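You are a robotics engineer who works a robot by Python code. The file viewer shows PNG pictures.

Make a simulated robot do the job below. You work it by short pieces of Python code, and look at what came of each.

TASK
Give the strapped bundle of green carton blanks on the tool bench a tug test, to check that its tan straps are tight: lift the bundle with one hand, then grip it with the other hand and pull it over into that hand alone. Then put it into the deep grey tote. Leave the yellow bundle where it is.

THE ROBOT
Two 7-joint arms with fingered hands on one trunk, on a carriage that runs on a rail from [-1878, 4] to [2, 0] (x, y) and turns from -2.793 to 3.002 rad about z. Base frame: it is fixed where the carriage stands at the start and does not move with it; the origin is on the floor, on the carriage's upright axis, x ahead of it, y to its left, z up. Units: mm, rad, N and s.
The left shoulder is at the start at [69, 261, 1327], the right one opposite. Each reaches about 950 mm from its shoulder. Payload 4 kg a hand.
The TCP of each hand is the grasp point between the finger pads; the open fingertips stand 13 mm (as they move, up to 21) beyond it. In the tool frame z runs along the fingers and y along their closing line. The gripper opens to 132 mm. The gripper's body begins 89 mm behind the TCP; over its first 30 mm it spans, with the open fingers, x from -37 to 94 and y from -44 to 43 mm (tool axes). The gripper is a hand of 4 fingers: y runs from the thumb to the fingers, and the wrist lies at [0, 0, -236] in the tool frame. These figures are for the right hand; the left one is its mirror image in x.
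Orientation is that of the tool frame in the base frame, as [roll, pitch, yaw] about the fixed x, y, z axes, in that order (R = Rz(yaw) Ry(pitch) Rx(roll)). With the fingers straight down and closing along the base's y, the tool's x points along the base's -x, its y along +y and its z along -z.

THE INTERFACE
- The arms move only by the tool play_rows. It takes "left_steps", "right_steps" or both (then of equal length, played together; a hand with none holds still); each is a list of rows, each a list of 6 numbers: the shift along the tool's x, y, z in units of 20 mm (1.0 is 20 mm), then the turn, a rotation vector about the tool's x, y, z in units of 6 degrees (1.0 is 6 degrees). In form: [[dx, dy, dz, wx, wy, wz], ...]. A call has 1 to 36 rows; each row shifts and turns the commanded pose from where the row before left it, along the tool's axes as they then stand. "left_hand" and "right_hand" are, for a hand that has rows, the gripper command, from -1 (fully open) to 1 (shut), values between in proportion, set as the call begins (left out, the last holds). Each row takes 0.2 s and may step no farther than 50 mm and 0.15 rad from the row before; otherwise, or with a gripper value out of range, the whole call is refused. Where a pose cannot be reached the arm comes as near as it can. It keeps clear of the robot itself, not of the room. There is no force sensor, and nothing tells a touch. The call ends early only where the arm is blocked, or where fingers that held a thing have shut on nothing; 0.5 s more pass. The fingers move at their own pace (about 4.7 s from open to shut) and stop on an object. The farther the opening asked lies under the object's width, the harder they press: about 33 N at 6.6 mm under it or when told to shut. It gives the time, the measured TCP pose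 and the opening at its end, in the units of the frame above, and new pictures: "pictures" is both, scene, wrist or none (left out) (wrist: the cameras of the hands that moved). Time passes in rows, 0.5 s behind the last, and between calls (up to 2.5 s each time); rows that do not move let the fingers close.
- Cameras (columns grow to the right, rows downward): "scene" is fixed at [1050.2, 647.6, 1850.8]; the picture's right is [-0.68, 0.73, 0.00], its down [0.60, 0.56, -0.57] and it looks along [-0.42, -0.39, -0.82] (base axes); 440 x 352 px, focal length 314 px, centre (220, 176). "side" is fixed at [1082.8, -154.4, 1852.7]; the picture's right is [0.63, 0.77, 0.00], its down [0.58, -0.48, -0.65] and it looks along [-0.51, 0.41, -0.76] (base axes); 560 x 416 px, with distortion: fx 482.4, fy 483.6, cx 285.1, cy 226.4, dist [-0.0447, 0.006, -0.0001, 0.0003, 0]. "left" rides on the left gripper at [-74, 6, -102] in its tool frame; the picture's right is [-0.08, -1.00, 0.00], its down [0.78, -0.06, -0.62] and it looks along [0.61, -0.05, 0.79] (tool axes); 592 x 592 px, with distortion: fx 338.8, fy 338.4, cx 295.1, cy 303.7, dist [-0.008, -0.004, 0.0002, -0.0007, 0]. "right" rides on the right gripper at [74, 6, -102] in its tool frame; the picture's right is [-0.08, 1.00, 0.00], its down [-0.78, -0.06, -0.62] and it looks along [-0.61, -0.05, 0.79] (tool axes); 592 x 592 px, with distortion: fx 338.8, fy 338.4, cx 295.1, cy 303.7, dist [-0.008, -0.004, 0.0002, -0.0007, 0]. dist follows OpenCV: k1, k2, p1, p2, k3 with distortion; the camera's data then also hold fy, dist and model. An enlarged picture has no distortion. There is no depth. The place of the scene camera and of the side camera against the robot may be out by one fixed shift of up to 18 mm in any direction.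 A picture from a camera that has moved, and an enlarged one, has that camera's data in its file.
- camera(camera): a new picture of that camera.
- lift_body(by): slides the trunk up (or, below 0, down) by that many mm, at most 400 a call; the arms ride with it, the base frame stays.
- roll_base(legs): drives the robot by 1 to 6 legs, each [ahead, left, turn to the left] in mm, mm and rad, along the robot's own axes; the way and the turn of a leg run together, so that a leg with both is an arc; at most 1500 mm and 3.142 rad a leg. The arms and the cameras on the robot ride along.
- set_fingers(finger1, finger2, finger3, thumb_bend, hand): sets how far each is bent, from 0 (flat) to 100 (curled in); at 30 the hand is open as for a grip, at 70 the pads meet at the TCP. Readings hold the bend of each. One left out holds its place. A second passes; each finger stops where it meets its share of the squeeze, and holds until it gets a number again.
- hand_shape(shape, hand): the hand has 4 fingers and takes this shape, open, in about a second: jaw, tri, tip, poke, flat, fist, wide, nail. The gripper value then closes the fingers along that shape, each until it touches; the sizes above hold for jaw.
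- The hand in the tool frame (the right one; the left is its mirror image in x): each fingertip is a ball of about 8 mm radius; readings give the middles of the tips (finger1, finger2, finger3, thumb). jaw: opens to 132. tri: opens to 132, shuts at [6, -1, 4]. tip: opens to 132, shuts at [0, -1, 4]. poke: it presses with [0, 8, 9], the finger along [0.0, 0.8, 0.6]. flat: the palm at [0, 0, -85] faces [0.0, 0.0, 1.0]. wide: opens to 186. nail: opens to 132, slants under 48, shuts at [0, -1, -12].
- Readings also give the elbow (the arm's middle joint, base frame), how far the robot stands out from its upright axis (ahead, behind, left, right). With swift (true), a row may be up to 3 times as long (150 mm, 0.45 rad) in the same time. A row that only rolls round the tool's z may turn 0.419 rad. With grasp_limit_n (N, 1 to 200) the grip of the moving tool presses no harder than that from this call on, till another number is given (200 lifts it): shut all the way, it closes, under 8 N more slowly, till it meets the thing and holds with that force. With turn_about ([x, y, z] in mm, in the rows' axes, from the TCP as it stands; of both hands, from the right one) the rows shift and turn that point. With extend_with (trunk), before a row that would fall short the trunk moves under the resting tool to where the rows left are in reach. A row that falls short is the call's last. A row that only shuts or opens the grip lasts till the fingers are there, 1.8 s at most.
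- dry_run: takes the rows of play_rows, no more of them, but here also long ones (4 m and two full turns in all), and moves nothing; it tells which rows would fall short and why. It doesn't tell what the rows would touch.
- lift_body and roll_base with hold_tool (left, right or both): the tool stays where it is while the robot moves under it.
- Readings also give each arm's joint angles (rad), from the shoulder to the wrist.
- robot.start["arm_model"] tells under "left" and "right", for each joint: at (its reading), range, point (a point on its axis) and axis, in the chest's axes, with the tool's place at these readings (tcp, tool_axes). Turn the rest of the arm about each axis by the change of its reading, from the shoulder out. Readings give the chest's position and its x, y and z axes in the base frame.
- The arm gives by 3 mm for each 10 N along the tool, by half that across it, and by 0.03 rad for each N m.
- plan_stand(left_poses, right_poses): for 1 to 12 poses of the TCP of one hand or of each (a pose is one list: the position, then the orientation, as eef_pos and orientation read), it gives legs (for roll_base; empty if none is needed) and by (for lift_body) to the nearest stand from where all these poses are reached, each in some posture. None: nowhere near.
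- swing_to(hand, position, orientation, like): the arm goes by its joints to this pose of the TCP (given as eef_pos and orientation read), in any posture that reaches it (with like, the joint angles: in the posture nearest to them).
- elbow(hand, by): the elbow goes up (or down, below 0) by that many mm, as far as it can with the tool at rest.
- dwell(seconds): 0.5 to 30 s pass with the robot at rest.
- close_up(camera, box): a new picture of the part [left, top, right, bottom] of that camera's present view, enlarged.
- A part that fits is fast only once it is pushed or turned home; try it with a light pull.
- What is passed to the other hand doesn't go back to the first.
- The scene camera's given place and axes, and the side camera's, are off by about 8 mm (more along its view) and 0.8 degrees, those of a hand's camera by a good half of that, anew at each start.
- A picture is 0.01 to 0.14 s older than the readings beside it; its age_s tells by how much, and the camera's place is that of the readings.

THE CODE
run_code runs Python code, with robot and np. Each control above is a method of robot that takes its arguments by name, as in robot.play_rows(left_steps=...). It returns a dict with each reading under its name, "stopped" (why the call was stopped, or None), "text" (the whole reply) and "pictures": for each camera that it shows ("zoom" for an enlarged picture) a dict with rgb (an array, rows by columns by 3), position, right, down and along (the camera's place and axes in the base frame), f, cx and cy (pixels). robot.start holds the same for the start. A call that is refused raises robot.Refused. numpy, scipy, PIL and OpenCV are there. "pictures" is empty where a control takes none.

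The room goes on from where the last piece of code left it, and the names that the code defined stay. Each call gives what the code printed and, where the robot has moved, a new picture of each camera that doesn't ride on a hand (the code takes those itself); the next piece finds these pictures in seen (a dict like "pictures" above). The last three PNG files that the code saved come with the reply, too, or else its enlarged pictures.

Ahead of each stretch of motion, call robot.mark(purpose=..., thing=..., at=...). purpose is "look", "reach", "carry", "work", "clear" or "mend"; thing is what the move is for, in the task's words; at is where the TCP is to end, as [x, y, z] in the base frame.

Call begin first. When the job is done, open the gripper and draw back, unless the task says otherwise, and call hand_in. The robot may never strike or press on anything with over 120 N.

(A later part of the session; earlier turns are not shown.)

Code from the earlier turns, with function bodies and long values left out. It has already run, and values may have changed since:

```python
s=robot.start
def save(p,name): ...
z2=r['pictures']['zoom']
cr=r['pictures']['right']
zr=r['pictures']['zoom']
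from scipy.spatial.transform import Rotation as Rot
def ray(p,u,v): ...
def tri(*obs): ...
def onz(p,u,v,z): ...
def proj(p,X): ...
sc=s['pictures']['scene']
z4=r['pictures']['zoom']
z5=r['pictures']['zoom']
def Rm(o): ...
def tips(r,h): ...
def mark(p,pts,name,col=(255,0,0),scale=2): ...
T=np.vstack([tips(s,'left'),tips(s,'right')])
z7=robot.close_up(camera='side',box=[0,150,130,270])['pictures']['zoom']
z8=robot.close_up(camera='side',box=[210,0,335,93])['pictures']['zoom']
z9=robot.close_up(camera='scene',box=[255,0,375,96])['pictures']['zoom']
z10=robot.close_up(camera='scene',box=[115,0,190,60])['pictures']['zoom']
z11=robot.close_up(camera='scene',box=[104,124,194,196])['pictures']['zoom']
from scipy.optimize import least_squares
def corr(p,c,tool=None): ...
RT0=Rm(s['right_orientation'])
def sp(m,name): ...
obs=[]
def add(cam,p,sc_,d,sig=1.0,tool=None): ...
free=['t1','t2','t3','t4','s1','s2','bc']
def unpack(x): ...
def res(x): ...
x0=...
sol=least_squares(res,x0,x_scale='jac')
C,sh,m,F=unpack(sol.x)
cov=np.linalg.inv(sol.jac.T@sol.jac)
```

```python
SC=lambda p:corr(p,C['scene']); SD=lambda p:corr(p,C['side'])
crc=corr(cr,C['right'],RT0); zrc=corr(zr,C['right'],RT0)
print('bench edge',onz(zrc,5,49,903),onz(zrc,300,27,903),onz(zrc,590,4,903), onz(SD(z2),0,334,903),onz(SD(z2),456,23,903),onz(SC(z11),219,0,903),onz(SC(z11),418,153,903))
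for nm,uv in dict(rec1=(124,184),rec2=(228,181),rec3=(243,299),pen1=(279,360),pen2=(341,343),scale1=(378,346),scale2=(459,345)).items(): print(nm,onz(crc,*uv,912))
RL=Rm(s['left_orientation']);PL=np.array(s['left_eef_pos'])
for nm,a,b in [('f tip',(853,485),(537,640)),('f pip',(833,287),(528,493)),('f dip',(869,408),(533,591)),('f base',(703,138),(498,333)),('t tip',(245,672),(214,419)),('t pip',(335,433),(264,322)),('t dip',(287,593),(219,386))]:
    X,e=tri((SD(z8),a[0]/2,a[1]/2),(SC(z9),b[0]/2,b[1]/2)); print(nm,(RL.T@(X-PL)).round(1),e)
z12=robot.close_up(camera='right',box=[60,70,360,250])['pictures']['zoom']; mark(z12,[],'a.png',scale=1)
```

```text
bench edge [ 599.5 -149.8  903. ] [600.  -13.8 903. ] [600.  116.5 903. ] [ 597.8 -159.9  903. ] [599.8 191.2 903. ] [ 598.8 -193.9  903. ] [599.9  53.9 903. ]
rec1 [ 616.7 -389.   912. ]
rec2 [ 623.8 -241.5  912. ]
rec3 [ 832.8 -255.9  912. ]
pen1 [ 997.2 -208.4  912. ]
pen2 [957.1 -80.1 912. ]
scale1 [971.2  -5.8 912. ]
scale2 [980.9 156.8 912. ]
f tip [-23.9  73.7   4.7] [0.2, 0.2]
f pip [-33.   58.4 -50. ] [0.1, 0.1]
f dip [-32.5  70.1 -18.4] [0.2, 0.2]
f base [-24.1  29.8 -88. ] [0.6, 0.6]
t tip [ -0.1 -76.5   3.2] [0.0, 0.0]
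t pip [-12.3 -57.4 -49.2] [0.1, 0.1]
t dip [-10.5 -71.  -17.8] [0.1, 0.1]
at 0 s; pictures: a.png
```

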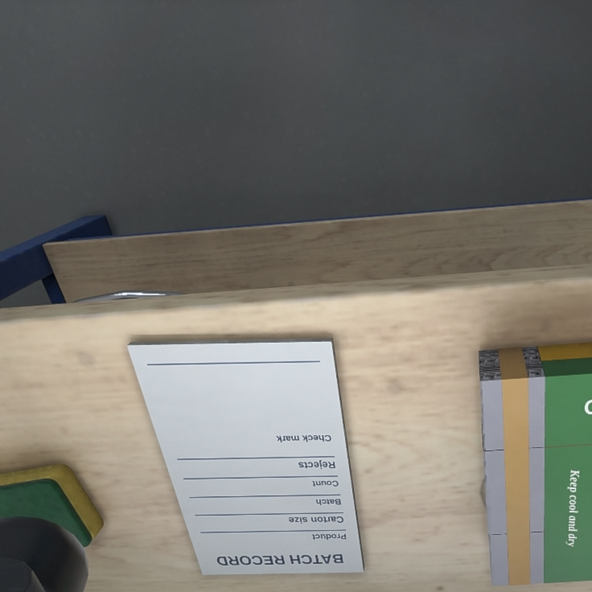

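```python
from scipy.spatial.transform import Slerp
AM=s['arm_model']
def fk(h,q,full=False):
    M=AM[h];R=np.eye(3);t=np.zeros(3);P=[];A=[]
    for i in range(7):
        a=np.array(M['axis'][i]);a=a/np.linalg.norm(a);p=np.array(M['point'][i])
        P.append(R@p+t);A.append(R@a)
        Ri=Rot.from_rotvec(a*(q[i]-M['at'][i])).as_matrix()
        t=t+R@(p-Ri@p);R=R@Ri
    p=R@np.array(M['tcp'])+t;Rt=R@np.array(M['tool_axes']).T
    return (p,Rt,np.array(P),np.array(A)) if full else (p,Rt)
def ik(h,p,R,q0,cz,head=0.004,it=60):
    Rc=Rot.from_euler('z',head).as_matrix()
    p=Rc.T@(np.array(p,float)-[-2,1.3,cz]);R=Rc.T@R
    rg=np.array(AM[h]['range']);q=np.array(q0,float);mid=rg.mean(1);hw=(rg[:,1]-rg[:,0])/2
    for k in range(it):
        pp,RR,P,A=fk(h,q,True)
        e=np.r_[(p-pp)/300,Rot.from_matrix(R@RR.T).as_rotvec()]
        J=np.vstack([np.cross(A,pp-P).T/300,A.T])
        Ji=J.T@np.linalg.inv(J@J.T+1e-3*np.eye(6))
        dq=Ji@e+(np.eye(7)-np.linalg.pinv(J)@J)@(-0.05*((q-mid)/hw)**7)
        n=np.abs(dq).max()
        if n>0.2:dq*=0.2/n
        q=np.clip(q+dq,rg[:,0]+.02,rg[:,1]-.02)
    pp,RR,P,A=fk(h,q,True)
    return q,np.linalg.norm(p-pp),np.linalg.norm(Rot.from_matrix(R@RR.T).as_rotvec()),Rc@P[3]+[-2,1.3,cz]
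def rx(a):return Rot.from_euler('x',a,degrees=True).as_matrix()
def ry(a):return Rot.from_euler('y',a,degrees=True).as_matrix()
def rz(a):return Rot.from_euler('z',a,degrees=True).as_matrix()
DOWN=np.diag([-1.,1,-1])
def fr(z,y):
    z=np.array(z,float);z/=np.linalg.norm(z);y=np.array(y,float);y-=z*(y@z);y/=np.linalg.norm(y);return np.c_[np.cross(y,z),y,z]
def track(h,q,poses,cz,head=0.004):
    p0,R0=fk(h,q);Rc=Rot.from_euler('z',head).as_matrix();p0=Rc@p0+[-2,1.3,cz];R0=Rc@R0
    for p,R in poses:
        sl=Slerp([0,1],Rot.from_matrix([R0,R]));w=0
        for u in np.linspace(0,1,13)[1:]:
            q,e,ea,el=ik(h,p0+(np.array(p)-p0)*u,sl(u).as_matrix(),q,cz,head,it=12);w=max(w,e)
        print(np.round(p),q.round(2),'err %.1f %.3f worst %.1f'%(e,ea,w),'elbow',el.round())
        p0=np.array(p,float);R0=R
    return q
Rhook=ry(-35)@DOWN@rz(8.8)
print(Rhook@np.array([[23,74,5],[0,74,5],[0,-76,4]]).T)
for cz in (1327,1227,1177):
  for up in (1,-1):
    print('cz',cz,'fingers up' if up>0 else 'fingers down')
    Rp=ry(8)@fr([1,0,0],[0,0,up])
    track('right',s['right_joint angles'],[([845,-29,1000],Rhook),([845,-29,960],Rhook),([770,-29,960],Rhook),([740,-29,1030],Rhook),([530,-29,975],Rp),([610,-29,965],Rp),([610,-29,1100],Rp),([660,0,1190],fr([0,1,0],[0,0,up]))],cz)
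```

```text
[[ -6.477  12.141  -7.23 ]
 [ 76.648  73.129 -75.105]
 [-10.639   2.398  -9.946]]
cz 1327 fingers up
[ 845  -29 1000] [ 1.37 -0.01 -1.75  0.84  0.98 -0.96 -0.3 ] err 0.0 0.000 worst 0.0 elbow [ 433. -225. 1248.]
[845 -29 960] [ 1.26 -0.06 -1.63  0.7   0.85 -0.93 -0.37] err 0.0 0.000 worst 0.0 elbow [ 420. -204. 1212.]
[770 -29 960] [ 1.17  0.16 -1.54  1.24  0.62 -1.18 -0.14] err 0.0 0.000 worst 0.0 elbow [ 413. -287. 1182.]
[ 740  -29 1030] [ 1.23  0.24 -1.49  1.49  0.65 -1.36 -0.1 ] err 0.0 0.000 worst 0.0 elbow [ 419. -315. 1207.]
[530 -29 975] [ 0.33  0.31 -1.34  1.76 -1.04 -1.32  1.57] err 0.0 0.000 worst 0.0 elbow [ 194. -345.  985.]
[610 -29 965] [ 0.39  0.25 -1.21  1.56 -1.01 -1.13  1.6 ] err 0.0 0.000 worst 0.0 elbow [ 218. -322.  990.]
[ 610  -29 1100] [ 0.44  0.19 -1.1   1.88 -0.82 -1.28  1.2 ] err 0.0 0.000 worst 0.0 elbow [ 241. -303.  998.]
[ 660    0 1190] [ 1.27  0.57 -1.64  1.29  0.08  0.85  1.19] err 0.0 0.000 worst 0.0 elbow [ 386. -432. 1228.]
cz 1327 fingers down
[ 845  -29 1000] [ 1.37 -0.01 -1.75  0.84  0.98 -0.96 -0.3 ] err 0.0 0.000 worst 0.0 elbow [ 433. -225. 1248.]
[845 -29 960] [ 1.26 -0.06 -1.63  0.7   0.85 -0.93 -0.37] err 0.0 0.000 worst 0.0 elbow [ 420. -204. 1212.]
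[770 -29 960] [ 1.17  0.16 -1.54  1.24  0.62 -1.18 -0.14] err 0.0 0.000 worst 0.0 elbow [ 413. -287. 1182.]
[ 740  -29 1030] [ 1.23  0.24 -1.49  1.49  0.65 -1.36 -0.1 ] err 0.0 0.000 worst 0.0 elbow [ 419. -315. 1207.]
[530 -29 975] [ 1.01  0.28 -2.16  1.84 -0.52 -1.83 -1.05] err 0.0 0.000 worst 0.0 elbow [ 369. -337. 1117.]
[610 -29 965] [ 0.68  0.33 -1.61  1.59 -0.78 -1.38 -1.33] err 0.0 0.000 worst 0.0 elbow [ 297. -350. 1044.]
[ 610  -29 1100] [ 0.66  0.31 -1.35  1.9  -0.69 -1.45 -1.74] err 0.0 0.000 worst 0.0 elbow [ 299. -342. 1044.]
[ 660    0 1190] [ 1.09  0.51 -1.29  1.2  -0.31  0.92 -1.72] err 0.0 0.000 worst 0.0 elbow [ 375. -414. 1177.]
cz 1227 fingers up
[ 845  -29 1000] [ 1.54  0.05 -1.73  0.98  1.09 -1.09 -0.31] err 0.0 0.000 worst 0.0 elbow [ 442. -244. 1209.]
[845 -29 960] [ 1.42  0.03 -1.62  0.93  0.94 -1.09 -0.34] err 0.0 0.000 worst 0.0 elbow [ 438. -238. 1168.]
[770 -29 960] [ 1.36  0.21 -1.57  1.39  0.79 -1.29 -0.12] err 0.0 0.000 worst 0.0 elbow [ 432. -305. 1149.]
[ 740  -29 1030] [ 1.47  0.26 -1.54  1.57  0.88 -1.42 -0.07] err 0.0 0.000 worst 0.0 elbow [ 435. -325. 1190.]
[530 -29 975] [ 0.59  0.34 -1.5   2.02 -0.81 -1.6   1.45] err 0.0 0.000 worst 0.0 elbow [ 274. -352.  928.]
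[610 -29 965] [ 0.52  0.27 -1.24  1.82 -0.81 -1.32  1.38] err 0.0 0.000 worst 0.0 elbow [ 260. -330.  913.]
[ 610  -29 1100] [ 0.59  0.12 -1.06  2.03 -0.66 -1.48  0.99] err 0.0 0.000 worst 0.0 elbow [ 290. -278.  926.]
[ 660    0 1190] [ 1.75  0.57 -2.13  1.48  0.64  0.84  0.97] err 0.0 0.000 worst 0.0 elbow [ 395. -437. 1270.]
cz 1227 fingers down
[ 845  -29 1000] [ 1.54  0.05 -1.73  0.98  1.09 -1.09 -0.31] err 0.0 0.000 worst 0.0 elbow [ 442. -244. 1209.]
[845 -29 960] [ 1.42  0.03 -1.62  0.93  0.94 -1.09 -0.34] err 0.0 0.000 worst 0.0 elbow [ 438. -238. 1168.]
[770 -29 960] [ 1.36  0.21 -1.57  1.39  0.79 -1.29 -0.12] err 0.0 0.000 worst 0.0 elbow [ 432. -305. 1149.]
[ 740  -29 1030] [ 1.47  0.26 -1.54  1.57  0.88 -1.42 -0.07] err 0.0 0.000 worst 0.0 elbow [ 435. -325. 1190.]
[530 -29 975] [ 1.46  0.15 -2.4   2.15 -0.1  -1.99 -0.79] err 9.1 0.038 worst 9.1 elbow [ 436. -294. 1164.]
[610 -29 965] [ 0.89  0.37 -1.68  1.86 -0.57 -1.56 -1.44] err 0.0 0.000 worst 0.5 elbow [ 347. -363.  999.]
[ 610  -29 1100] [ 0.84  0.28 -1.32  2.05 -0.51 -1.63 -1.88] err 0.0 0.000 worst 0.0 elbow [ 348. -330.  989.]
[ 660    0 1190] [ 1.5   0.61 -1.73  1.39  0.19  0.8  -1.87] err 0.0 0.000 worst 0.0 elbow [ 393. -445. 1198.]
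cz 1177 fingers up
[ 845  -29 1000] [ 1.62  0.05 -1.72  0.99  1.16 -1.14 -0.34] err 0.0 0.000 worst 0.0 elbow [ 442. -245. 1190.]
[845 -29 960] [ 1.5   0.05 -1.62  0.97  1.02 -1.15 -0.35] err 0.0 0.000 worst 0.0 elbow [ 442. -244. 1150.]
[770 -29 960] [ 1.46  0.22 -1.58  1.42  0.89 -1.33 -0.12] err 0.0 0.000 worst 0.0 elbow [ 437. -309. 1137.]
[ 740  -29 1030] [ 1.59  0.27 -1.57  1.57  1.   -1.43 -0.07] err 0.0 0.000 worst 0.0 elbow [ 437. -326. 1184.]
[530 -29 975] [ 0.76  0.33 -1.57  2.12 -0.69 -1.75  1.43] err 0.0 0.000 worst 0.0 elbow [ 319. -349.  914.]
[610 -29 965] [ 0.58  0.26 -1.23  1.92 -0.72 -1.4   1.28] err 0.0 0.000 worst 0.0 elbow [ 280. -325.  875.]
[ 610  -29 1100] [ 0.67  0.06 -1.01  2.07 -0.6  -1.56  0.89] err 0.0 0.000 worst 0.0 elbow [ 314. -255.  894.]
[ 660    0 1190] [ 1.17  0.48 -0.72  1.53  2.19 -0.96 -0.82] err 0.0 0.000 worst 0.0 elbow [ 392. -410. 1065.]
cz 1177 fingers down
[ 845  -29 1000] [ 1.62  0.05 -1.72  0.99  1.16 -1.14 -0.34] err 0.0 0.000 worst 0.0 elbow [ 442. -245. 1190.]
[845 -29 960] [ 1.5   0.05 -1.62  0.97  1.02 -1.15 -0.35] err 0.0 0.000 worst 0.0 elbow [ 442. -244. 1150.]
[770 -29 960] [ 1.46  0.22 -1.58  1.42  0.89 -1.33 -0.12] err 0.0 0.000 worst 0.0 elbow [ 437. -309. 1137.]
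[ 740  -29 1030] [ 1.59  0.27 -1.57  1.57  1.   -1.43 -0.07] err 0.0 0.000 worst 0.0 elbow [ 437. -326. 1184.]
[530 -29 975] [ 1.73  0.05 -2.48  2.29  0.16 -1.99 -0.58] err 7.7 0.032 worst 7.7 elbow [ 441. -257. 1212.]
[610 -29 965] [ 1.16  0.37 -1.87  1.98 -0.37 -1.7  -1.32] err 0.0 0.000 worst 4.6 elbow [ 394. -363. 1025.]
[ 610  -29 1100] [ 1.05  0.3  -1.4   2.12 -0.33 -1.75 -1.81] err 0.0 0.000 worst 0.0 elbow [ 389. -337.  999.]
[ 660    0 1190] [ 1.65  0.61 -1.85  1.42  0.32  0.8  -1.87] err 0.0 0.000 worst 0.0 elbow [ 393. -446. 1195.]
at 0 s; pictures: none, as the robot has not moved
```

```python
tc=np.mean([F[k] for k in('t1','t2','t3','t4')],0); u_=(F['t2']+F['t3']-F['t1']-F['t4']);u_[2]=0;u_/=np.linalg.norm(u_); v_=np.array([u_[1],-u_[0],0]); tyaw=np.degrees(np.arctan2(v_[1],v_[0]))
print(tc,u_,tyaw)
def tl(X): d=np.array(X)-tc; return np.array([d@u_,d@v_,X[2]]).round(1)
print('rim inner',[tl(onz(SD(z5),a/2,b/2,1081)) for a,b in[(370,520),(360,205),(730,142),(755,447)]])
print('floor',[tl(onz(SD(z5),a/2,b/2,906)) for a,b in[(290,443),(515,224),(790,372)]],[tl(onz(SC(z4),a/3,b/3,906)) for a,b in[(482,295),(270,555),(1035,582)]])
def tp(s_,z,w=0): X=tc+s_*u_+w*v_; X[2]=z; return X
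RLh=fr([0,-1,0],[0,0,-1])
def RLt(t): return rz(tyaw)@rx(t)@RLh
print(RLt(60))
for cz in (1327,1277,1227):
    print(cz)
    track('left',s['left_joint angles'],[([660,200,1190],RLh),([660,95,1190],RLh),([660,200,1200],RLh),(tp(-40,1240),RLt(50)),(tp(-70,1035),RLt(55)),(tp(0,925),RLt(60)),(tp(30,925),RLt(70)),(tp(30,1150),RLt(75))],cz)
print(robot.plan_stand(left_poses=[list(p)+list(Rot.from_matrix(R).as_euler('xyz')) for p,R in [(tp(-70,1035),RLt(55)),(tp(0,925),RLt(60)),(tp(30,925),RLt(70))]])['text'])
```

```text
[ 730.009  377.919 1081.317] [-0.179  0.984  0.   ] 10.290429321430466
rim inner [array([-188.3,    3.7, 1081. ]), array([ -10.4, -142.7, 1081. ]), array([ 187.8,    8. , 1081. ]), array([ -13.6,  138.8, 1081. ])]
floor [array([ -85.4, -137.2,  906. ]), array([ 180.6, -133.9,  906. ]), array([188.7,  95.8, 906. ])] [array([-179.8, -132. ,  906. ]), array([-182. ,   73.2,  906. ]), array([ 178.4, -135.3,  906. ])]
[[-0.984 -0.155  0.089]
 [-0.179  0.852 -0.492]
 [ 0.    -0.5   -0.866]]
1327
[ 660  200 1190] [-1.13  2.55  0.3   1.34  0.94  1.45 -2.47] err 82.6 0.136 worst 82.6 elbow [ 363.  465. 1433.]
[ 660   95 1190] [-1.13  2.55  0.47  1.48  0.99  1.22 -2.53] err 109.6 0.177 worst 109.6 elbow [ 364.  461. 1436.]
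[ 660  200 1200] [-1.13  2.55  0.3   1.34  0.94  1.46 -2.46] err 71.0 0.117 worst 104.9 elbow [ 363.  465. 1433.]
[ 737.  339. 1240.] [-1.13  2.55  0.36  0.71  0.14  1.4  -1.75] err 26.9 0.047 worst 54.2 elbow [ 363.  464. 1434.]
[ 743.  309. 1035.] [-1.13  2.55  0.22  0.94  0.32  1.03 -1.99] err 148.4 0.227 worst 148.4 elbow [ 362.  467. 1432.]
[730. 378. 925.] [-1.13  2.55  0.06  0.93  0.5   0.98 -2.21] err 237.9 0.347 worst 237.9 elbow [ 359.  471. 1430.]
[725. 407. 925.] [-1.13  2.55  0.04  0.89  0.31  0.93 -2.07] err 218.8 0.330 worst 235.8 elbow [ 359.  472. 1430.]
[ 725.  407. 1150.] [-1.13  2.55  0.34  0.7  -0.26  1.31 -1.68] err 43.8 0.082 worst 199.3 elbow [ 363.  464. 1434.]
1277
[ 660  200 1190] [-1.13  2.51  0.39  1.36  0.86  1.4  -2.36] err 40.6 0.068 worst 40.6 elbow [ 358.  473. 1382.]
[ 660   95 1190] [-1.13  2.55  0.52  1.49  0.94  1.18 -2.42] err 63.1 0.102 worst 63.1 elbow [ 365.  460. 1387.]
[ 660  200 1200] [-1.13  2.53  0.35  1.36  0.89  1.41 -2.36] err 22.4 0.037 worst 57.8 elbow [ 361.  468. 1383.]
[ 737.  339. 1240.] [-1.13  2.55  0.41  0.6   0.1   1.52 -1.68] err 38.0 0.064 worst 38.0 elbow [ 363.  463. 1386.]
[ 743.  309. 1035.] [-1.13  2.55  0.28  0.91  0.22  1.1  -1.89] err 108.0 0.170 worst 108.0 elbow [ 362.  466. 1383.]
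[730. 378. 925.] [-1.13  2.55  0.08  0.9   0.41  1.03 -2.12] err 188.3 0.281 worst 188.3 elbow [ 360.  471. 1380.]
[725. 407. 925.] [-1.13  2.55  0.07  0.86  0.21  1.   -1.99] err 170.4 0.264 worst 186.3 elbow [ 360.  471. 1380.]
[ 725.  407. 1150.] [-1.13  2.55  0.43  0.62 -0.34  1.44 -1.64] err 37.2 0.069 worst 152.1 elbow [ 364.  462. 1385.]
1227
[ 660  200 1190] [-1.13  2.45  0.5   1.36  0.76  1.34 -2.23] err 13.3 0.022 worst 13.3 elbow [ 346.  490. 1328.]
[ 660   95 1190] [-1.13  2.55  0.59  1.49  0.88  1.14 -2.31] err 20.9 0.034 worst 20.9 elbow [ 365.  459. 1339.]
[ 660  200 1200] [-1.12  2.47  0.47  1.37  0.79  1.35 -2.23] err 0.0 0.000 worst 15.0 elbow [ 348.  486. 1332.]
[ 737.  339. 1240.] [-1.13  2.55  0.41  0.44  0.12  1.66 -1.63] err 67.0 0.109 worst 67.0 elbow [ 364.  463. 1335.]
[ 743.  309. 1035.] [-1.13  2.55  0.35  0.86  0.11  1.17 -1.79] err 74.6 0.121 worst 74.6 elbow [ 363.  464. 1334.]
[730. 378. 925.] [-1.13  2.55  0.11  0.87  0.32  1.09 -2.03] err 141.4 0.217 worst 141.4 elbow [ 360.  470. 1331.]
[725. 407. 925.] [-1.13  2.55  0.12  0.83  0.11  1.08 -1.91] err 125.4 0.200 worst 139.5 elbow [ 360.  470. 1331.]
[ 725.  407. 1150.] [-1.13  2.55  0.5   0.5  -0.4   1.57 -1.63] err 49.1 0.086 worst 108.8 elbow [ 365.  461. 1337.]
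legs: [[0.0, 0.0, -0.524]]
by: -100.0
at 0 s; pictures: scene, side
```

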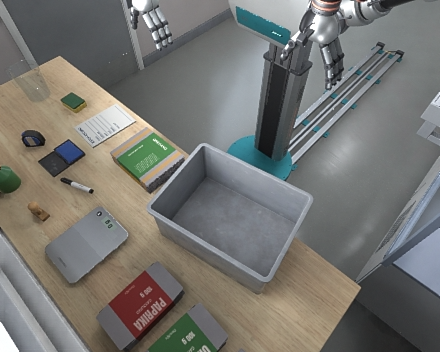

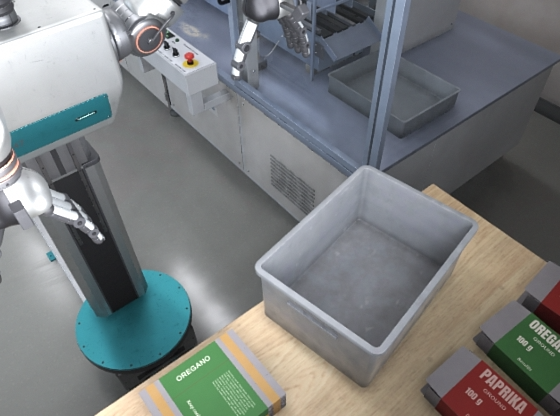

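```python
rng=np.random.default_rng(0)
rgL=np.array(AM['left']['range'])
pp,RR,P,A=fk('left',[0,0,0,0.04,0,0,0],True);print(np.linalg.norm(P[5]-P[1]))
for e4 in (0.2,0.3,0.5,0.8):
    pp,RR,P,A=fk('left',[0,0,0,e4,0,0,0],True);print(e4,np.linalg.norm(P[5]-P[1]))
sols=[]
for i in range(30):
    q,e,ea,el=ik('left',[650,200,1190],RLh,rng.uniform(rgL[:,0],rgL[:,1]),1227,it=80)
    if e<1: sols.append(q);print(q.round(2),el.round())
```

```text
707.1307785847505
0.2 708.7667041898867
0.3 707.5136985277921
0.5 699.7736294367475
0.8 675.2625521590805
[ 0.92  0.07  0.4   1.48  1.62 -1.98 -2.98] [ 379.  303. 1025.]
[ 0.9   0.29  0.04  1.05 -1.33  1.75 -1.16] [ 366.  371. 1030.]
[ 0.92  0.5  -0.37  1.08 -0.96  1.52 -1.25] [ 348.  434. 1049.]
[ 1.08  0.75 -0.94  1.16 -0.46  1.3  -1.47] [ 331.  498. 1106.]
[ 0.92  0.07  0.41  1.48  1.61 -1.99 -2.98] [ 379.  302. 1025.]
[ 1.96  0.73 -2.25  1.15 -2.64 -1.31  1.32] [ 346.  494. 1319.]
[ 1.7   0.87 -2.08  1.33  0.34  1.2  -1.97] [ 328.  530. 1245.]
[ 1.95  0.73 -2.24  1.15 -2.64 -1.31  1.32] [ 346.  495. 1318.]
[ 0.86  0.37  0.04  1.47  1.94 -1.65  2.35] [ 351.  399. 1025.]
[ 1.66  0.87 -2.01  1.32  0.3   1.19 -1.94] [ 327.  531. 1236.]
[ 0.87  0.41 -0.    1.46  1.98 -1.61  2.34] [ 348.  411. 1029.]
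[ 0.91  0.08  0.39  1.48  1.63 -1.97 -2.98] [ 378.  307. 1024.]
[ 0.94  0.56 -0.48  1.09 -0.85  1.47 -1.29] [ 344.  450. 1059.]
[ 0.97  0.63 -0.63  1.11 -0.72  1.41 -1.34] [ 339.  468. 1072.]
[ 0.92  0.08  0.4   1.48  1.62 -1.98 -2.98] [ 379.  304. 1025.]
[ 1.96  0.73 -2.25  1.15 -2.64 -1.31  1.32] [ 346.  494. 1319.]
[ 1.    0.66 -0.71  1.12 -0.66  1.37 -1.37] [ 336.  477. 1081.]
[ 0.9   0.35 -0.08  1.06 -1.23  1.68 -1.18] [ 361.  389. 1033.]
[-1.09  2.53  0.59  1.11 -2.38 -1.42  1.2 ] [ 358.  463. 1350.]
[ 1.95  0.73 -2.25  1.15 -2.64 -1.31  1.32] [ 346.  494. 1319.]
at 0 s; pictures: none, as the robot has not moved
```

```python
qLn=[1.7,0.87,-2.08,1.33,0.34,1.2,-1.97]
for cz,hd in ((1227,0),(1177,0),(1227,-0.2),(1227,-0.35)):
    print(cz,hd)
    track('left',qLn,[([650,200,1190],RLh),([650,95,1190],RLh),([650,200,1200],RLh),(tp(-40,1240,-8),RLt(45)),(tp(-70,1035,-8),RLt(55)),(tp(-5,925,-8),RLt(60)),(tp(25,925,-8),RLt(70)),(tp(25,1130,-40),RLt(75))],cz,hd)
```

```text
1227 0
[ 650  200 1190] [ 1.45  0.89 -1.67  1.28  0.06  1.18 -1.79] err 0.0 0.000 worst 0.0 elbow [ 325.  532. 1193.]
[ 650   95 1190] [ 1.36  0.75 -1.51  1.36 -0.05  0.96 -1.71] err 0.0 0.000 worst 0.0 elbow [ 355.  495. 1168.]
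[ 650  200 1200] [ 1.33  0.87 -1.43  1.24 -0.1   1.2  -1.66] err 0.0 0.000 worst 0.0 elbow [ 326.  526. 1168.]
[ 729.  337. 1240.] [ 1.82  0.58 -1.79  0.36 -0.63  1.73 -1.49] err 0.0 0.000 worst 0.0 elbow [ 388.  442. 1302.]
[ 735.  308. 1035.] [ 1.56  0.67 -1.7   0.7  -0.86  1.38 -1.46] err 0.0 0.000 worst 0.0 elbow [ 378.  471. 1220.]
[723. 372. 925.] [ 1.38  0.68 -1.62  0.57 -0.97  1.35 -1.63] err 0.0 0.000 worst 0.0 elbow [ 371.  473. 1166.]
[718. 401. 925.] [ 1.42  0.69 -1.62  0.58 -1.16  1.38 -1.56] err 0.0 0.000 worst 0.0 elbow [ 372.  475. 1180.]
[ 686.  395. 1130.] [ 1.8   0.76 -1.67  0.79 -1.24  1.67 -1.33] err 0.0 0.000 worst 0.0 elbow [ 353.  497. 1289.]
1177 0
[ 650  200 1190] [ 1.54  0.89 -1.67  1.28  0.07  1.18 -1.7 ] err 0.0 0.000 worst 0.0 elbow [ 326.  533. 1166.]
[ 650   95 1190] [ 1.45  0.76 -1.52  1.37 -0.05  0.96 -1.63] err 0.0 0.000 worst 0.0 elbow [ 358.  496. 1144.]
[ 650  200 1200] [ 1.42  0.87 -1.44  1.25 -0.09  1.2  -1.58] err 0.0 0.000 worst 0.0 elbow [ 330.  527. 1143.]
[ 729.  337. 1240.] [ 1.94  0.51 -2.25  0.25 -0.21  1.79 -1.52] err 5.9 0.006 worst 5.9 elbow [ 390.  422. 1280.]
[ 735.  308. 1035.] [ 1.67  0.67 -1.81  0.7  -0.78  1.42 -1.44] err 0.0 0.000 worst 0.0 elbow [ 379.  469. 1202.]
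[723. 372. 925.] [ 1.48  0.71 -1.67  0.62 -0.95  1.39 -1.57] err 0.0 0.000 worst 0.0 elbow [ 369.  482. 1145.]
[718. 401. 925.] [ 1.51  0.71 -1.66  0.62 -1.15  1.44 -1.52] err 0.0 0.000 worst 0.0 elbow [ 371.  481. 1157.]
[ 686.  395. 1130.] [ 1.89  0.71 -1.73  0.7  -1.19  1.74 -1.36] err 0.0 0.000 worst 0.0 elbow [ 356.  482. 1267.]
1227 -0.2
[ 650  200 1190] [ 1.42  1.24 -1.65  1.49  0.08  1.13 -1.82] err 0.0 0.000 worst 0.0 elbow [ 331.  550. 1202.]
[ 650   95 1190] [ 1.31  1.1  -1.49  1.6   0.    0.88 -1.76] err 0.0 0.000 worst 0.0 elbow [ 368.  518. 1179.]
[ 650  200 1200] [ 1.25  1.23 -1.39  1.47 -0.03  1.13 -1.72] err 0.0 0.000 worst 0.0 elbow [ 331.  548. 1184.]
[ 729.  337. 1240.] [ 1.84  1.02 -1.61  0.76 -0.83  1.66 -1.32] err 0.0 0.000 worst 0.0 elbow [ 388.  495. 1286.]
[ 735.  308. 1035.] [ 1.54  1.06 -1.63  1.   -0.94  1.33 -1.36] err 0.0 0.000 worst 0.0 elbow [ 384.  507. 1218.]
[723. 372. 925.] [ 1.31  1.08 -1.56  0.89 -0.99  1.27 -1.54] err 0.0 0.000 worst 0.0 elbow [ 373.  512. 1176.]
[718. 401. 925.] [ 1.36  1.09 -1.55  0.9  -1.19  1.33 -1.46] err 0.0 0.000 worst 0.0 elbow [ 374.  513. 1186.]
[ 686.  395. 1130.] [ 1.81  1.13 -1.59  1.04 -1.33  1.71 -1.23] err 0.0 0.000 worst 0.0 elbow [ 362.  524. 1271.]
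1227 -0.35
[ 650  200 1190] [ 1.4   1.5  -1.66  1.61  0.11  1.12 -1.86] err 0.0 0.000 worst 0.0 elbow [ 332.  551. 1215.]
[ 650   95 1190] [ 1.27  1.37 -1.5   1.74  0.08  0.86 -1.85] err 0.0 0.000 worst 0.0 elbow [ 372.  525. 1198.]
[ 650  200 1200] [ 1.19  1.5  -1.41  1.61  0.07  1.12 -1.82] err 0.0 0.000 worst 0.0 elbow [ 331.  551. 1210.]
[ 729.  337. 1240.] [ 1.76  1.27 -1.35  0.89 -0.99  1.72 -1.24] err 0.0 0.000 worst 0.0 elbow [ 401.  501. 1260.]
[ 735.  308. 1035.] [ 1.45  1.33 -1.51  1.14 -0.98  1.33 -1.33] err 0.0 0.000 worst 0.0 elbow [ 386.  515. 1214.]
[723. 372. 925.] [ 1.21  1.35 -1.51  1.04 -0.94  1.22 -1.54] err 0.0 0.000 worst 0.0 elbow [ 376.  521. 1189.]
[718. 401. 925.] [ 1.25  1.35 -1.46  1.04 -1.17  1.3  -1.45] err 0.0 0.000 worst 0.0 elbow [ 376.  521. 1194.]
[ 686.  395. 1130.] [ 1.7   1.38 -1.38  1.17 -1.42  1.79 -1.2 ] err 0.0 0.000 worst 0.0 elbow [ 371.  526. 1246.]
at 0 s; pictures: none, as the robot has not moved
```

```python
from scipy.interpolate import CubicSpline, PchipInterpolator
from scipy.spatial.transform import RotationSpline
cmd={}
def sync(r,hs=('left','right')):
    for h in hs: cmd[h]=(np.array(r[h+'_eef_pos'],float),Rm(r[h+'_orientation']))
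def ease(n,a=0.25):
    t=(np.arange(200)+.5)/200; v=np.minimum(1,np.minimum(t,1-t)/a); c=np.r_[0,np.cumsum(v)];c/=c[-1]
    return np.interp(np.linspace(0,1,n+1)[1:],np.linspace(0,1,201),c)
def path(h,way,n,a=0.25):
    Ps=np.array([cmd[h][0]]+[np.array(w[0],float) for w in way]);Rs=Rot.from_matrix([cmd[h][1]]+[w[1] for w in way])
    d=[np.hypot(np.linalg.norm(Ps[i+1]-Ps[i]),250*(Rs[i].inv()*Rs[i+1]).magnitude())+1e-6 for i in range(len(way))]
    k=np.r_[0,np.cumsum(d)];k/=k[-1];u=np.clip(ease(n,a),0,1)
    P=PchipInterpolator(k,Ps)(u);R=Slerp(k,Rs)(u).as_matrix()
    return list(zip(P,R))
def rows(h,poses):
    p,R=cmd[h];out=[]
    for p1,R1 in poses:
        out.append([float(x) for x in np.r_[R.T@(p1-p)/20,np.degrees(Rot.from_matrix(R.T@R1).as_rotvec())/6]]);p,R=p1,R1
    return out
def show(r,hs):
    print('t',r['time'],'stopped',r['stopped'],'chest',r['chest position'])
    for h in hs:
        p=np.array(r[h+'_eef_pos']);R=Rm(r[h+'_orientation'])
        print(h,p,'err',(p-cmd[h][0]).round(1),np.degrees(Rot.from_matrix(R@cmd[h][1].T).as_rotvec()).round(1),'w',r[h+'_grip_width'],'bend',r[h+'_bend'],'q',r[h+'_joint angles'],'elbow',r[h+'_elbow']);print(' tips',tips(r,h).round(1).tolist())
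def play(left=None,right=None,**kw):
    global last
    hs=[]
    for h,P in(('left',left),('right',right)):
        if P is not None: kw[h+'_steps']=rows(h,P);hs.append(h)
    r=robot.play_rows(**kw);last=r
    for h,P in(('left',left),('right',right)):
        if P is not None: cmd[h]=(np.array(P[-1][0]),np.array(P[-1][1]))
    show(r,hs)
    if r['stopped']: print(r['text'])
    return r
def dry(left=None,right=None):
    kw={h+'_steps':rows(h,P) for h,P in(('left',left),('right',right)) if P is not None}
    for v in kw.values(): v=np.array(v);print('max step',np.linalg.norm(v[:,:3],axis=1).max()*20,np.radians(np.linalg.norm(v[:,3:],axis=1).max()*6))
    t=robot.dry_run(**kw)['text'];print(t);return t
Phook=np.array([852,-30,962.]);Ppre=Phook-70*Rhook[:,2]
robot.mark(purpose='reach',thing='strapped bundle of green carton blanks',at=[float(x) for x in Ppre])
r=robot.lift_body(by=-100);sync(r);show(r,('left','right'))
P=path('right',[(Ppre,Rhook)],12)
dry(right=P+[(Phook,Rhook)])
```

```text
t 1.8 stopped None chest [-1.3, 0.8, 1227.3]
left [ 421.   365.2 1261.8] err [0. 0. 0.] [0. 0. 0.] w 131.7 bend [30.0, 30.0, 30.0, 30.0] q [-0.199, 2.239, 0.48, 1.768, -0.887, 1.628, -1.121] elbow [143.7, 544.1, 1458.2]
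 tips [[444.7, 439.1, 1257.8], [421.0, 439.0, 1256.8], [397.6, 438.7, 1257.3], [421.0, 289.9, 1257.3]]
right [ 539.  -145.5 1196.9] err [0. 0. 0.] [0. 0. 0.] w 131.5 bend [30.0, 30.0, 30.0, 30.0] q [1.751, 0.539, -1.197, 1.854, 1.871, -1.965, -0.166] elbow [393.3, -430.3, 1299.9]
 tips [[515.9, -71.2, 1191.9], [539.2, -71.5, 1192.4], [562.0, -71.5, 1191.9], [539.3, -220.3, 1193.8]]
max step 69.99999999999997 0.06976699118313048
every row is in reach
right fingertips at the last pose, as now bent (base frame): [[846.0, 46.0, 952.0], [864.0, 42.0, 965.0], [883.0, 39.0, 978.0], [845.0, -105.0, 952.0]]
at 2 s; pictures: scene, side
```

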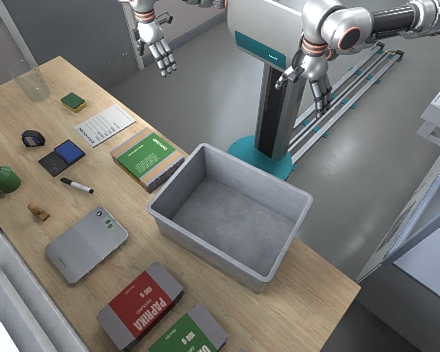

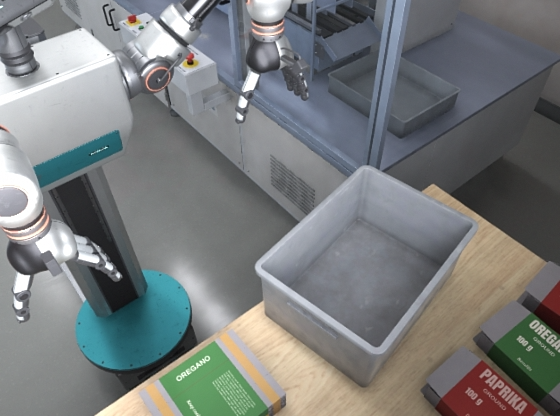

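```python
r1=r; zr1=robot.close_up(camera='right',box=[280,170,560,450])['pictures']['zoom']; mark(zr1,[],'a.png',scale=2)
r2=play(right=P,pictures='wrist')
w2=r2['pictures']['right']
corners=[sp(m,a+b+c) for a in 'nf' for b in 'mabp' for c in '0']
mark(corr(w2,C['right'],Rm(r2['right_orientation'])),corners+list(tips(r2,'right')),'b.png')
zs2=robot.close_up(camera='scene',box=[90,110,200,198])['pictures']['zoom']; mark(SC(zs2),corners+list(tips(r2,'right')),'c.png')
```

```text
t 4.5 stopped None chest [-0.5, 0.7, 1226.4]
right [ 812.4  -31.9 1019.6] err [ 0.6 -1.9  0.3] [-0.   0.4  0.2] w 131.5 bend [30.0, 30.0, 30.0, 30.0] q [1.548, 0.136, -1.674, 1.199, 1.028, -1.199, -0.218] elbow [441.0, -280.9, 1215.6]
 tips [[805.5, 45.0, 1008.9], [824.1, 41.3, 1022.3], [843.0, 37.8, 1034.7], [805.3, -105.9, 1010.8]]
at 4 s; pictures: scene, side, a.png, b.png, c.png
```

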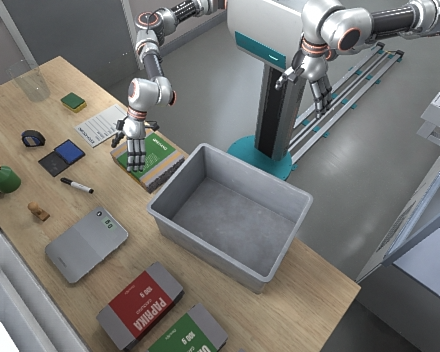

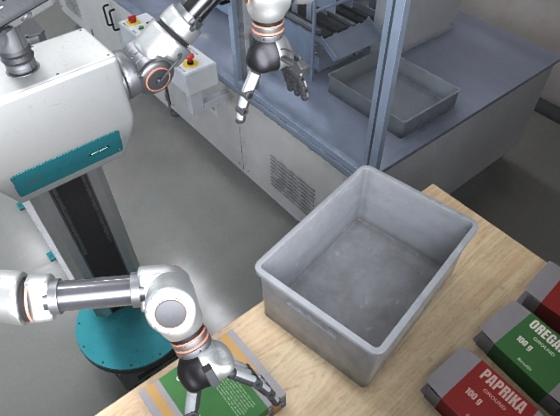

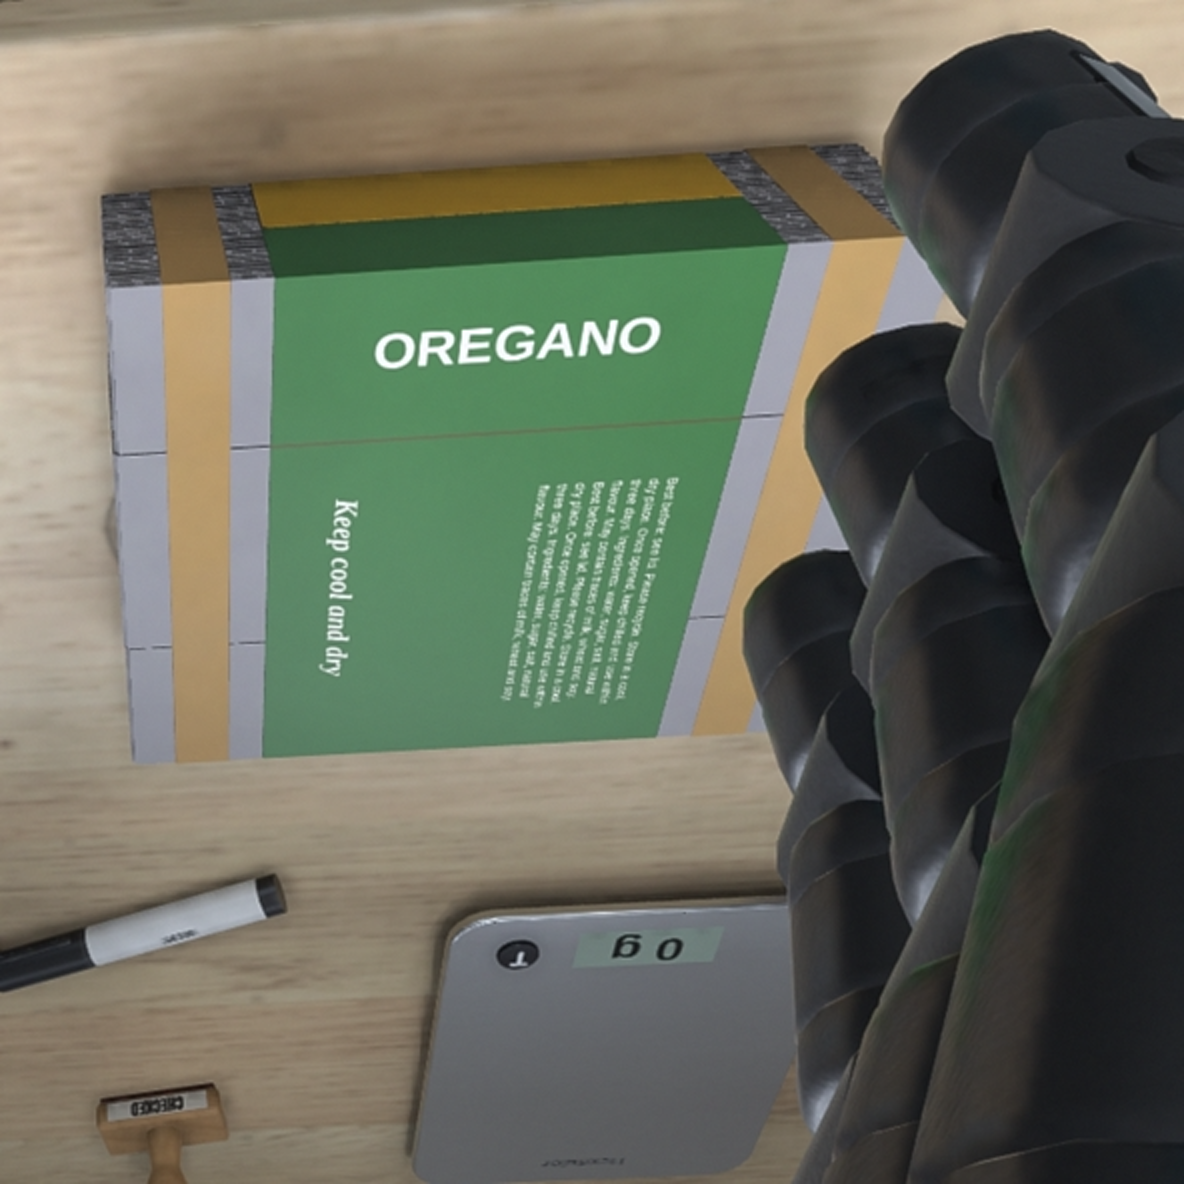

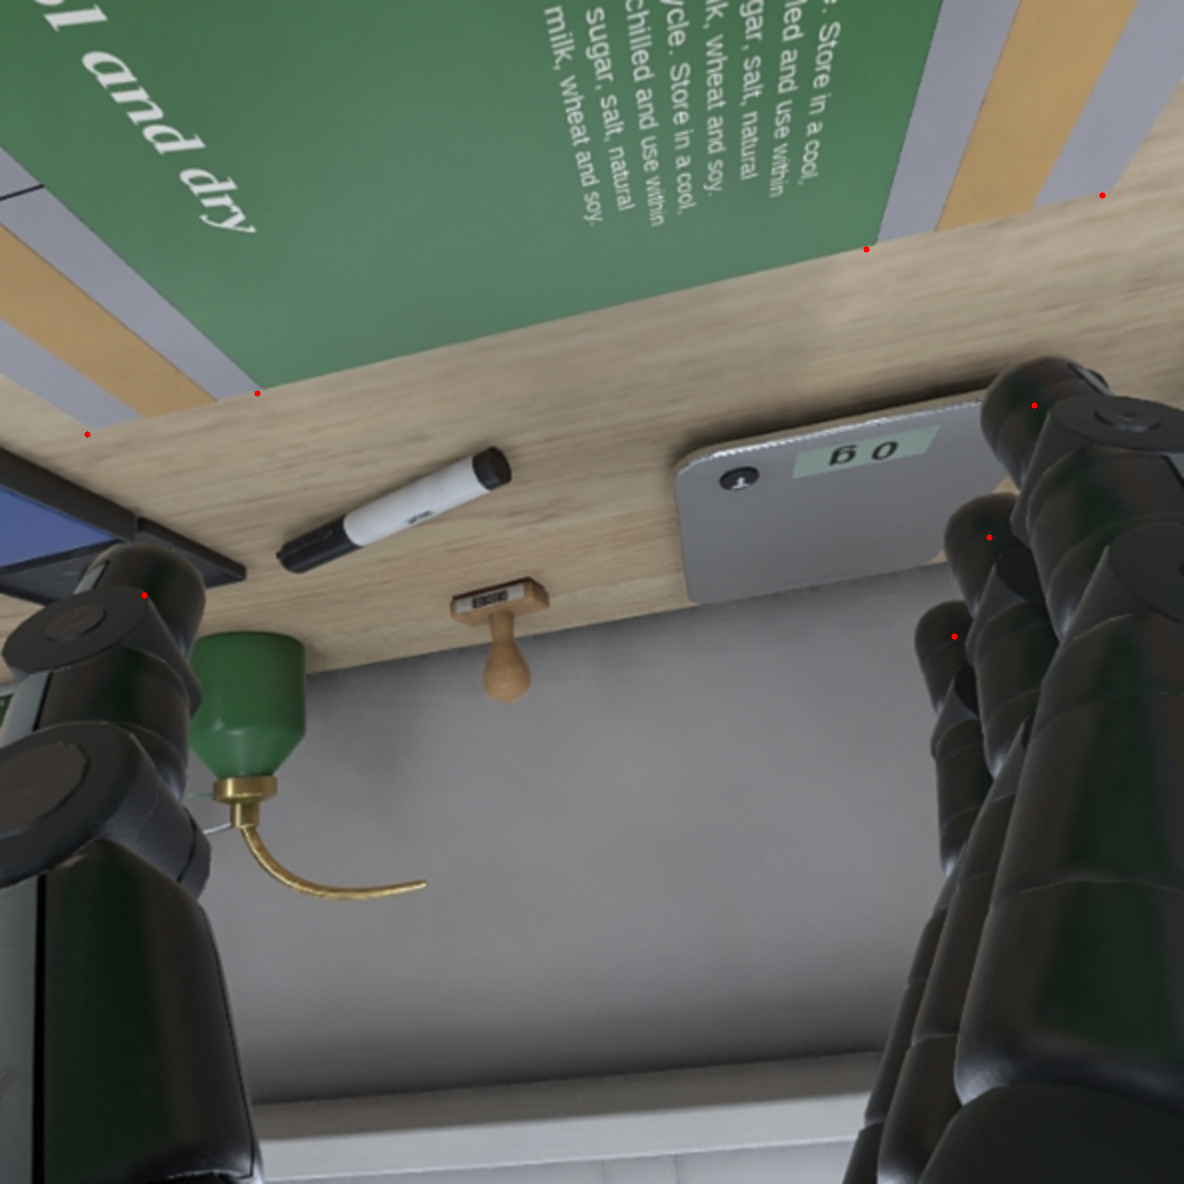

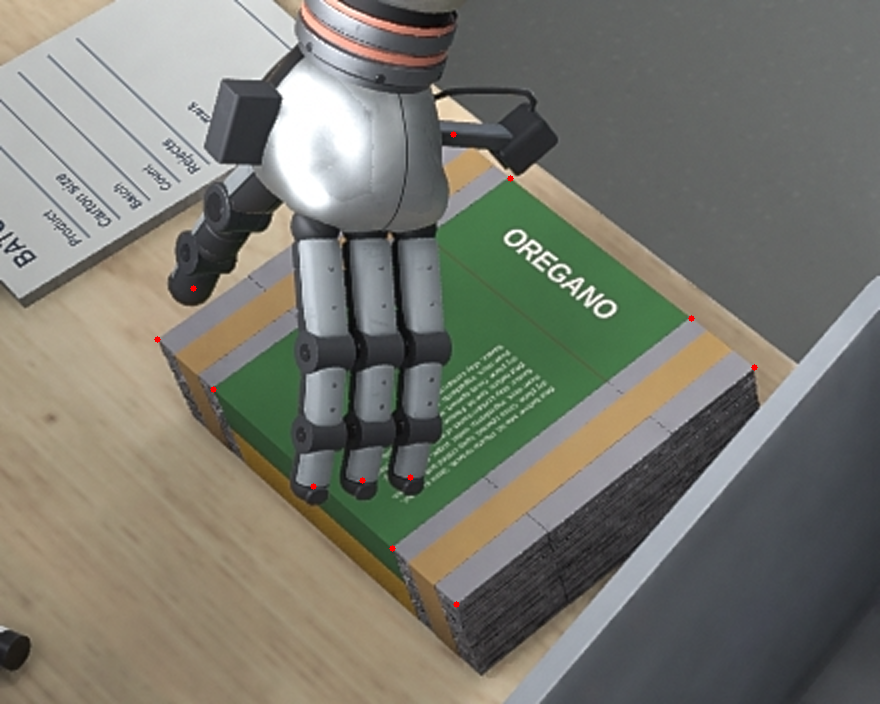

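```python
add('right',zr1,2,dict(na0=(275,277),nb0=(788,243),fa0=(262,757),fb0=(658,736),na1=(263,228),nb1=(745,196),na2=(252,184),nb2=(706,152)),sig=1.5,tool=Rm(r1['right_orientation']))
R2=Rm(r2['right_orientation'])
add('right',w2,2,dict(fa0=(265,389),fb0=(876,244),fm0=(96,429),fp0=(1112,188)),sig=1.0,tool=R2)
T=np.vstack([T[:8],tips(r2,'right')])
add('right',w2,2,{8:(1040,411),9:(996,541),10:(961,641),11:(150,595)},sig=2,tool=R2)
add('scene',zs2,2,{11:(191,284)},sig=1.5)
sol=least_squares(res,sol.x,x_scale='jac');C,sh,m,F=unpack(sol.x)
print(C,sh);print(m);print(F);print(sol.fun[-60:].round(1))
```

```text
{'scene': array([27.561, 18.008, 16.416, -0.003, -0.002, -0.001]), 'side': array([18.473, 11.831, -7.286, -0.004,  0.01 ,  0.001]), 'right': array([-5.636,  1.561,  6.583, -0.003, -0.004, -0.008])} [18.832 12.207  3.735]
[731.417 -28.714  -0.001 176.664 216.085 959.91   29.05  -65.043  64.795]
{'t1': array([ 630.371,  172.764, 1081.303]), 't2': array([ 563.23 ,  535.731, 1079.624]), 't3': array([ 828.223,  585.851, 1079.468]), 't4': array([ 895.009,  222.105, 1080.796]), 's1': array([609.564, 412.763, 903.524]), 's2': array([756.04 , 351.404, 905.329]), 'bc': array([599.843, 795.536, 901.225])}
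[ 0.1  0.1 -0.2  0.1  0.1 -0.6 -1.1 -0.7 -0.7 -0.3 -1.2 -1.2 -0.8 -0.8 -1.  -0.8 -0.8 -0.8 -0.8 -0.6 -0.2  0.1 -0.3  0.2 -0.  -1.   0.5  0.1  1.2
  0.7 -0.6  0.2 -0.1 -0.3 -0.5 -0.5  0.5  0.3  0.4  1.5  1.   2.1 -0.3 -0.2 -0.1 -0.1 -0.1 -1.8 -0.4  1.   0.1  2.1  1.4  0.4 -1.9  0.5  2.2 -0.5
 -0.7 -1.4]
at 4 s; pictures: none, as the robot has not moved
```

```python
GB='strapped bundle of green carton blanks'
robot.mark(purpose='reach',thing=GB,at=[850,-28,962])
r=play(right=path('right',[([850,-28,962],Rhook)],5))
robot.mark(purpose='work',thing=GB,at=[814,-28,962])
r3=play(right=path('right',[([814,-28,962],Rhook)],6),pictures='wrist')
corners=[sp(m,a+b+c) for a in 'nf' for b in 'mabp' for c in '0']+[sp(m,'f'+b+c) for b in 'mabp' for c in '12']
mark(corr(r3['pictures']['right'],C['right'],Rm(r3['right_orientation'])),corners,'b.png',scale=1)
zs3=robot.close_up(camera='scene',box=[100,115,200,195])['pictures']['zoom']; mark(SC(zs3),corners,'c.png')
```

```text
t 5.8 stopped None chest [-0.6, 0.7, 1226.4]
right [848.9 -29.3 962.2] err [-1.1 -1.3  0.2] [0.1 0.4 0.2] w 131.5 bend [30.0, 30.0, 30.0, 30.0] q [1.456, 0.005, -1.695, 0.885, 1.031, -1.054, -0.349] elbow [438.2, -233.9, 1181.0]
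 tips [[841.9, 47.7, 951.6], [860.6, 43.9, 965.1], [879.4, 40.4, 977.4], [841.9, -103.3, 953.3]]
t 7.5 stopped None chest [-0.2, 0.7, 1226.0]
right [813.1 -28.5 963.8] err [-0.9 -0.5  1.8] [-0.   0.1  0.3] w 131.6 bend [30.0, 30.0, 30.0, 28.0] q [1.471, 0.119, -1.721, 1.162, 0.962, -1.124, -0.18] elbow [442.4, -274.2, 1182.5]
 tips [[806.1, 48.4, 953.0], [824.7, 44.7, 966.6], [843.5, 41.3, 979.0], [806.5, -103.8, 953.9]]
at 7 s; pictures: scene, side, b.png, c.png
```

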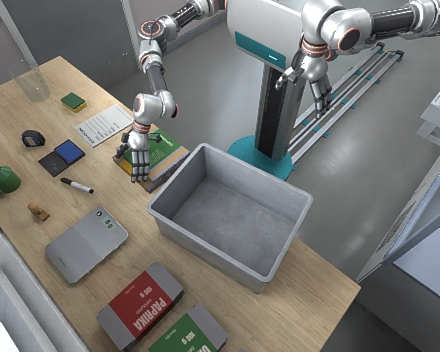

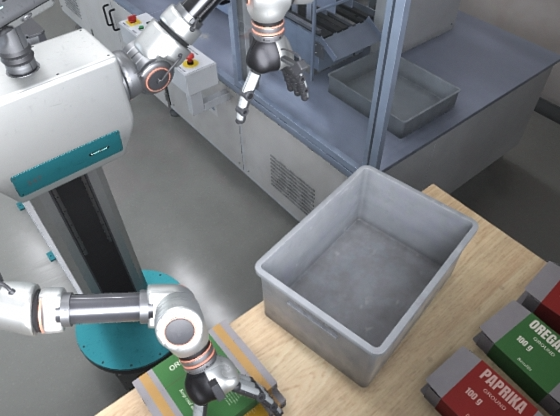

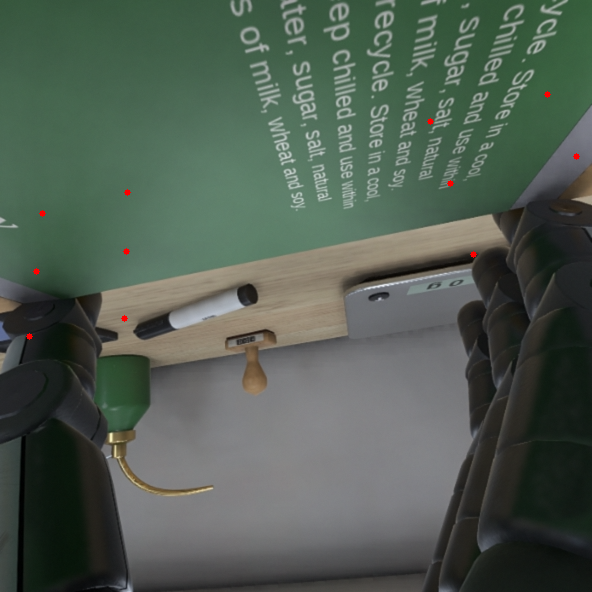

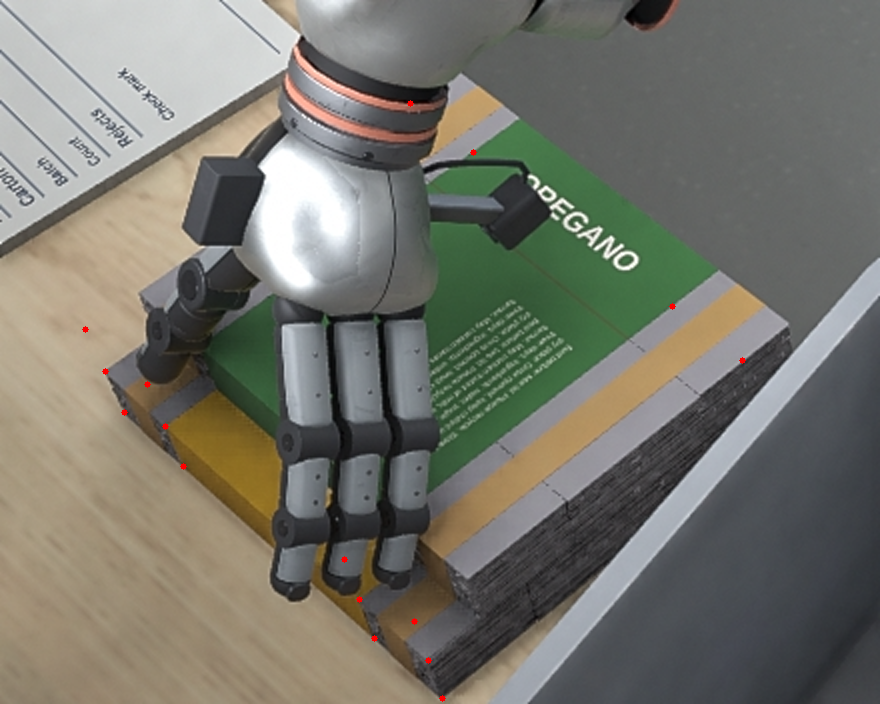

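```python
for k,uv in dict(na0=(518,120),nb0=(719,271),np0=(790,324),fp0=(468,579),fm0=(139,294)).items():
    X=onz(SC(zs3),uv[0]/2,uv[1]/2,m[5]);print(k,X,(X-sp(m,k)).round(1))
```

```text
na0 [617.  -93.4 959.9] [-26.    0.3  -0. ]
nb0 [616.4  36.8 959.9] [-26.8   0.6  -0. ]
np0 [616.1  80.1 959.9] [-27.1   0.7  -0. ]
fp0 [792.6  79.7 959.9] [-27.3   0.5  -0. ]
fm0 [ 792.6 -135.7  959.9] [-27.    1.1  -0. ]
at 7 s; pictures: none, as the robot has not moved
```

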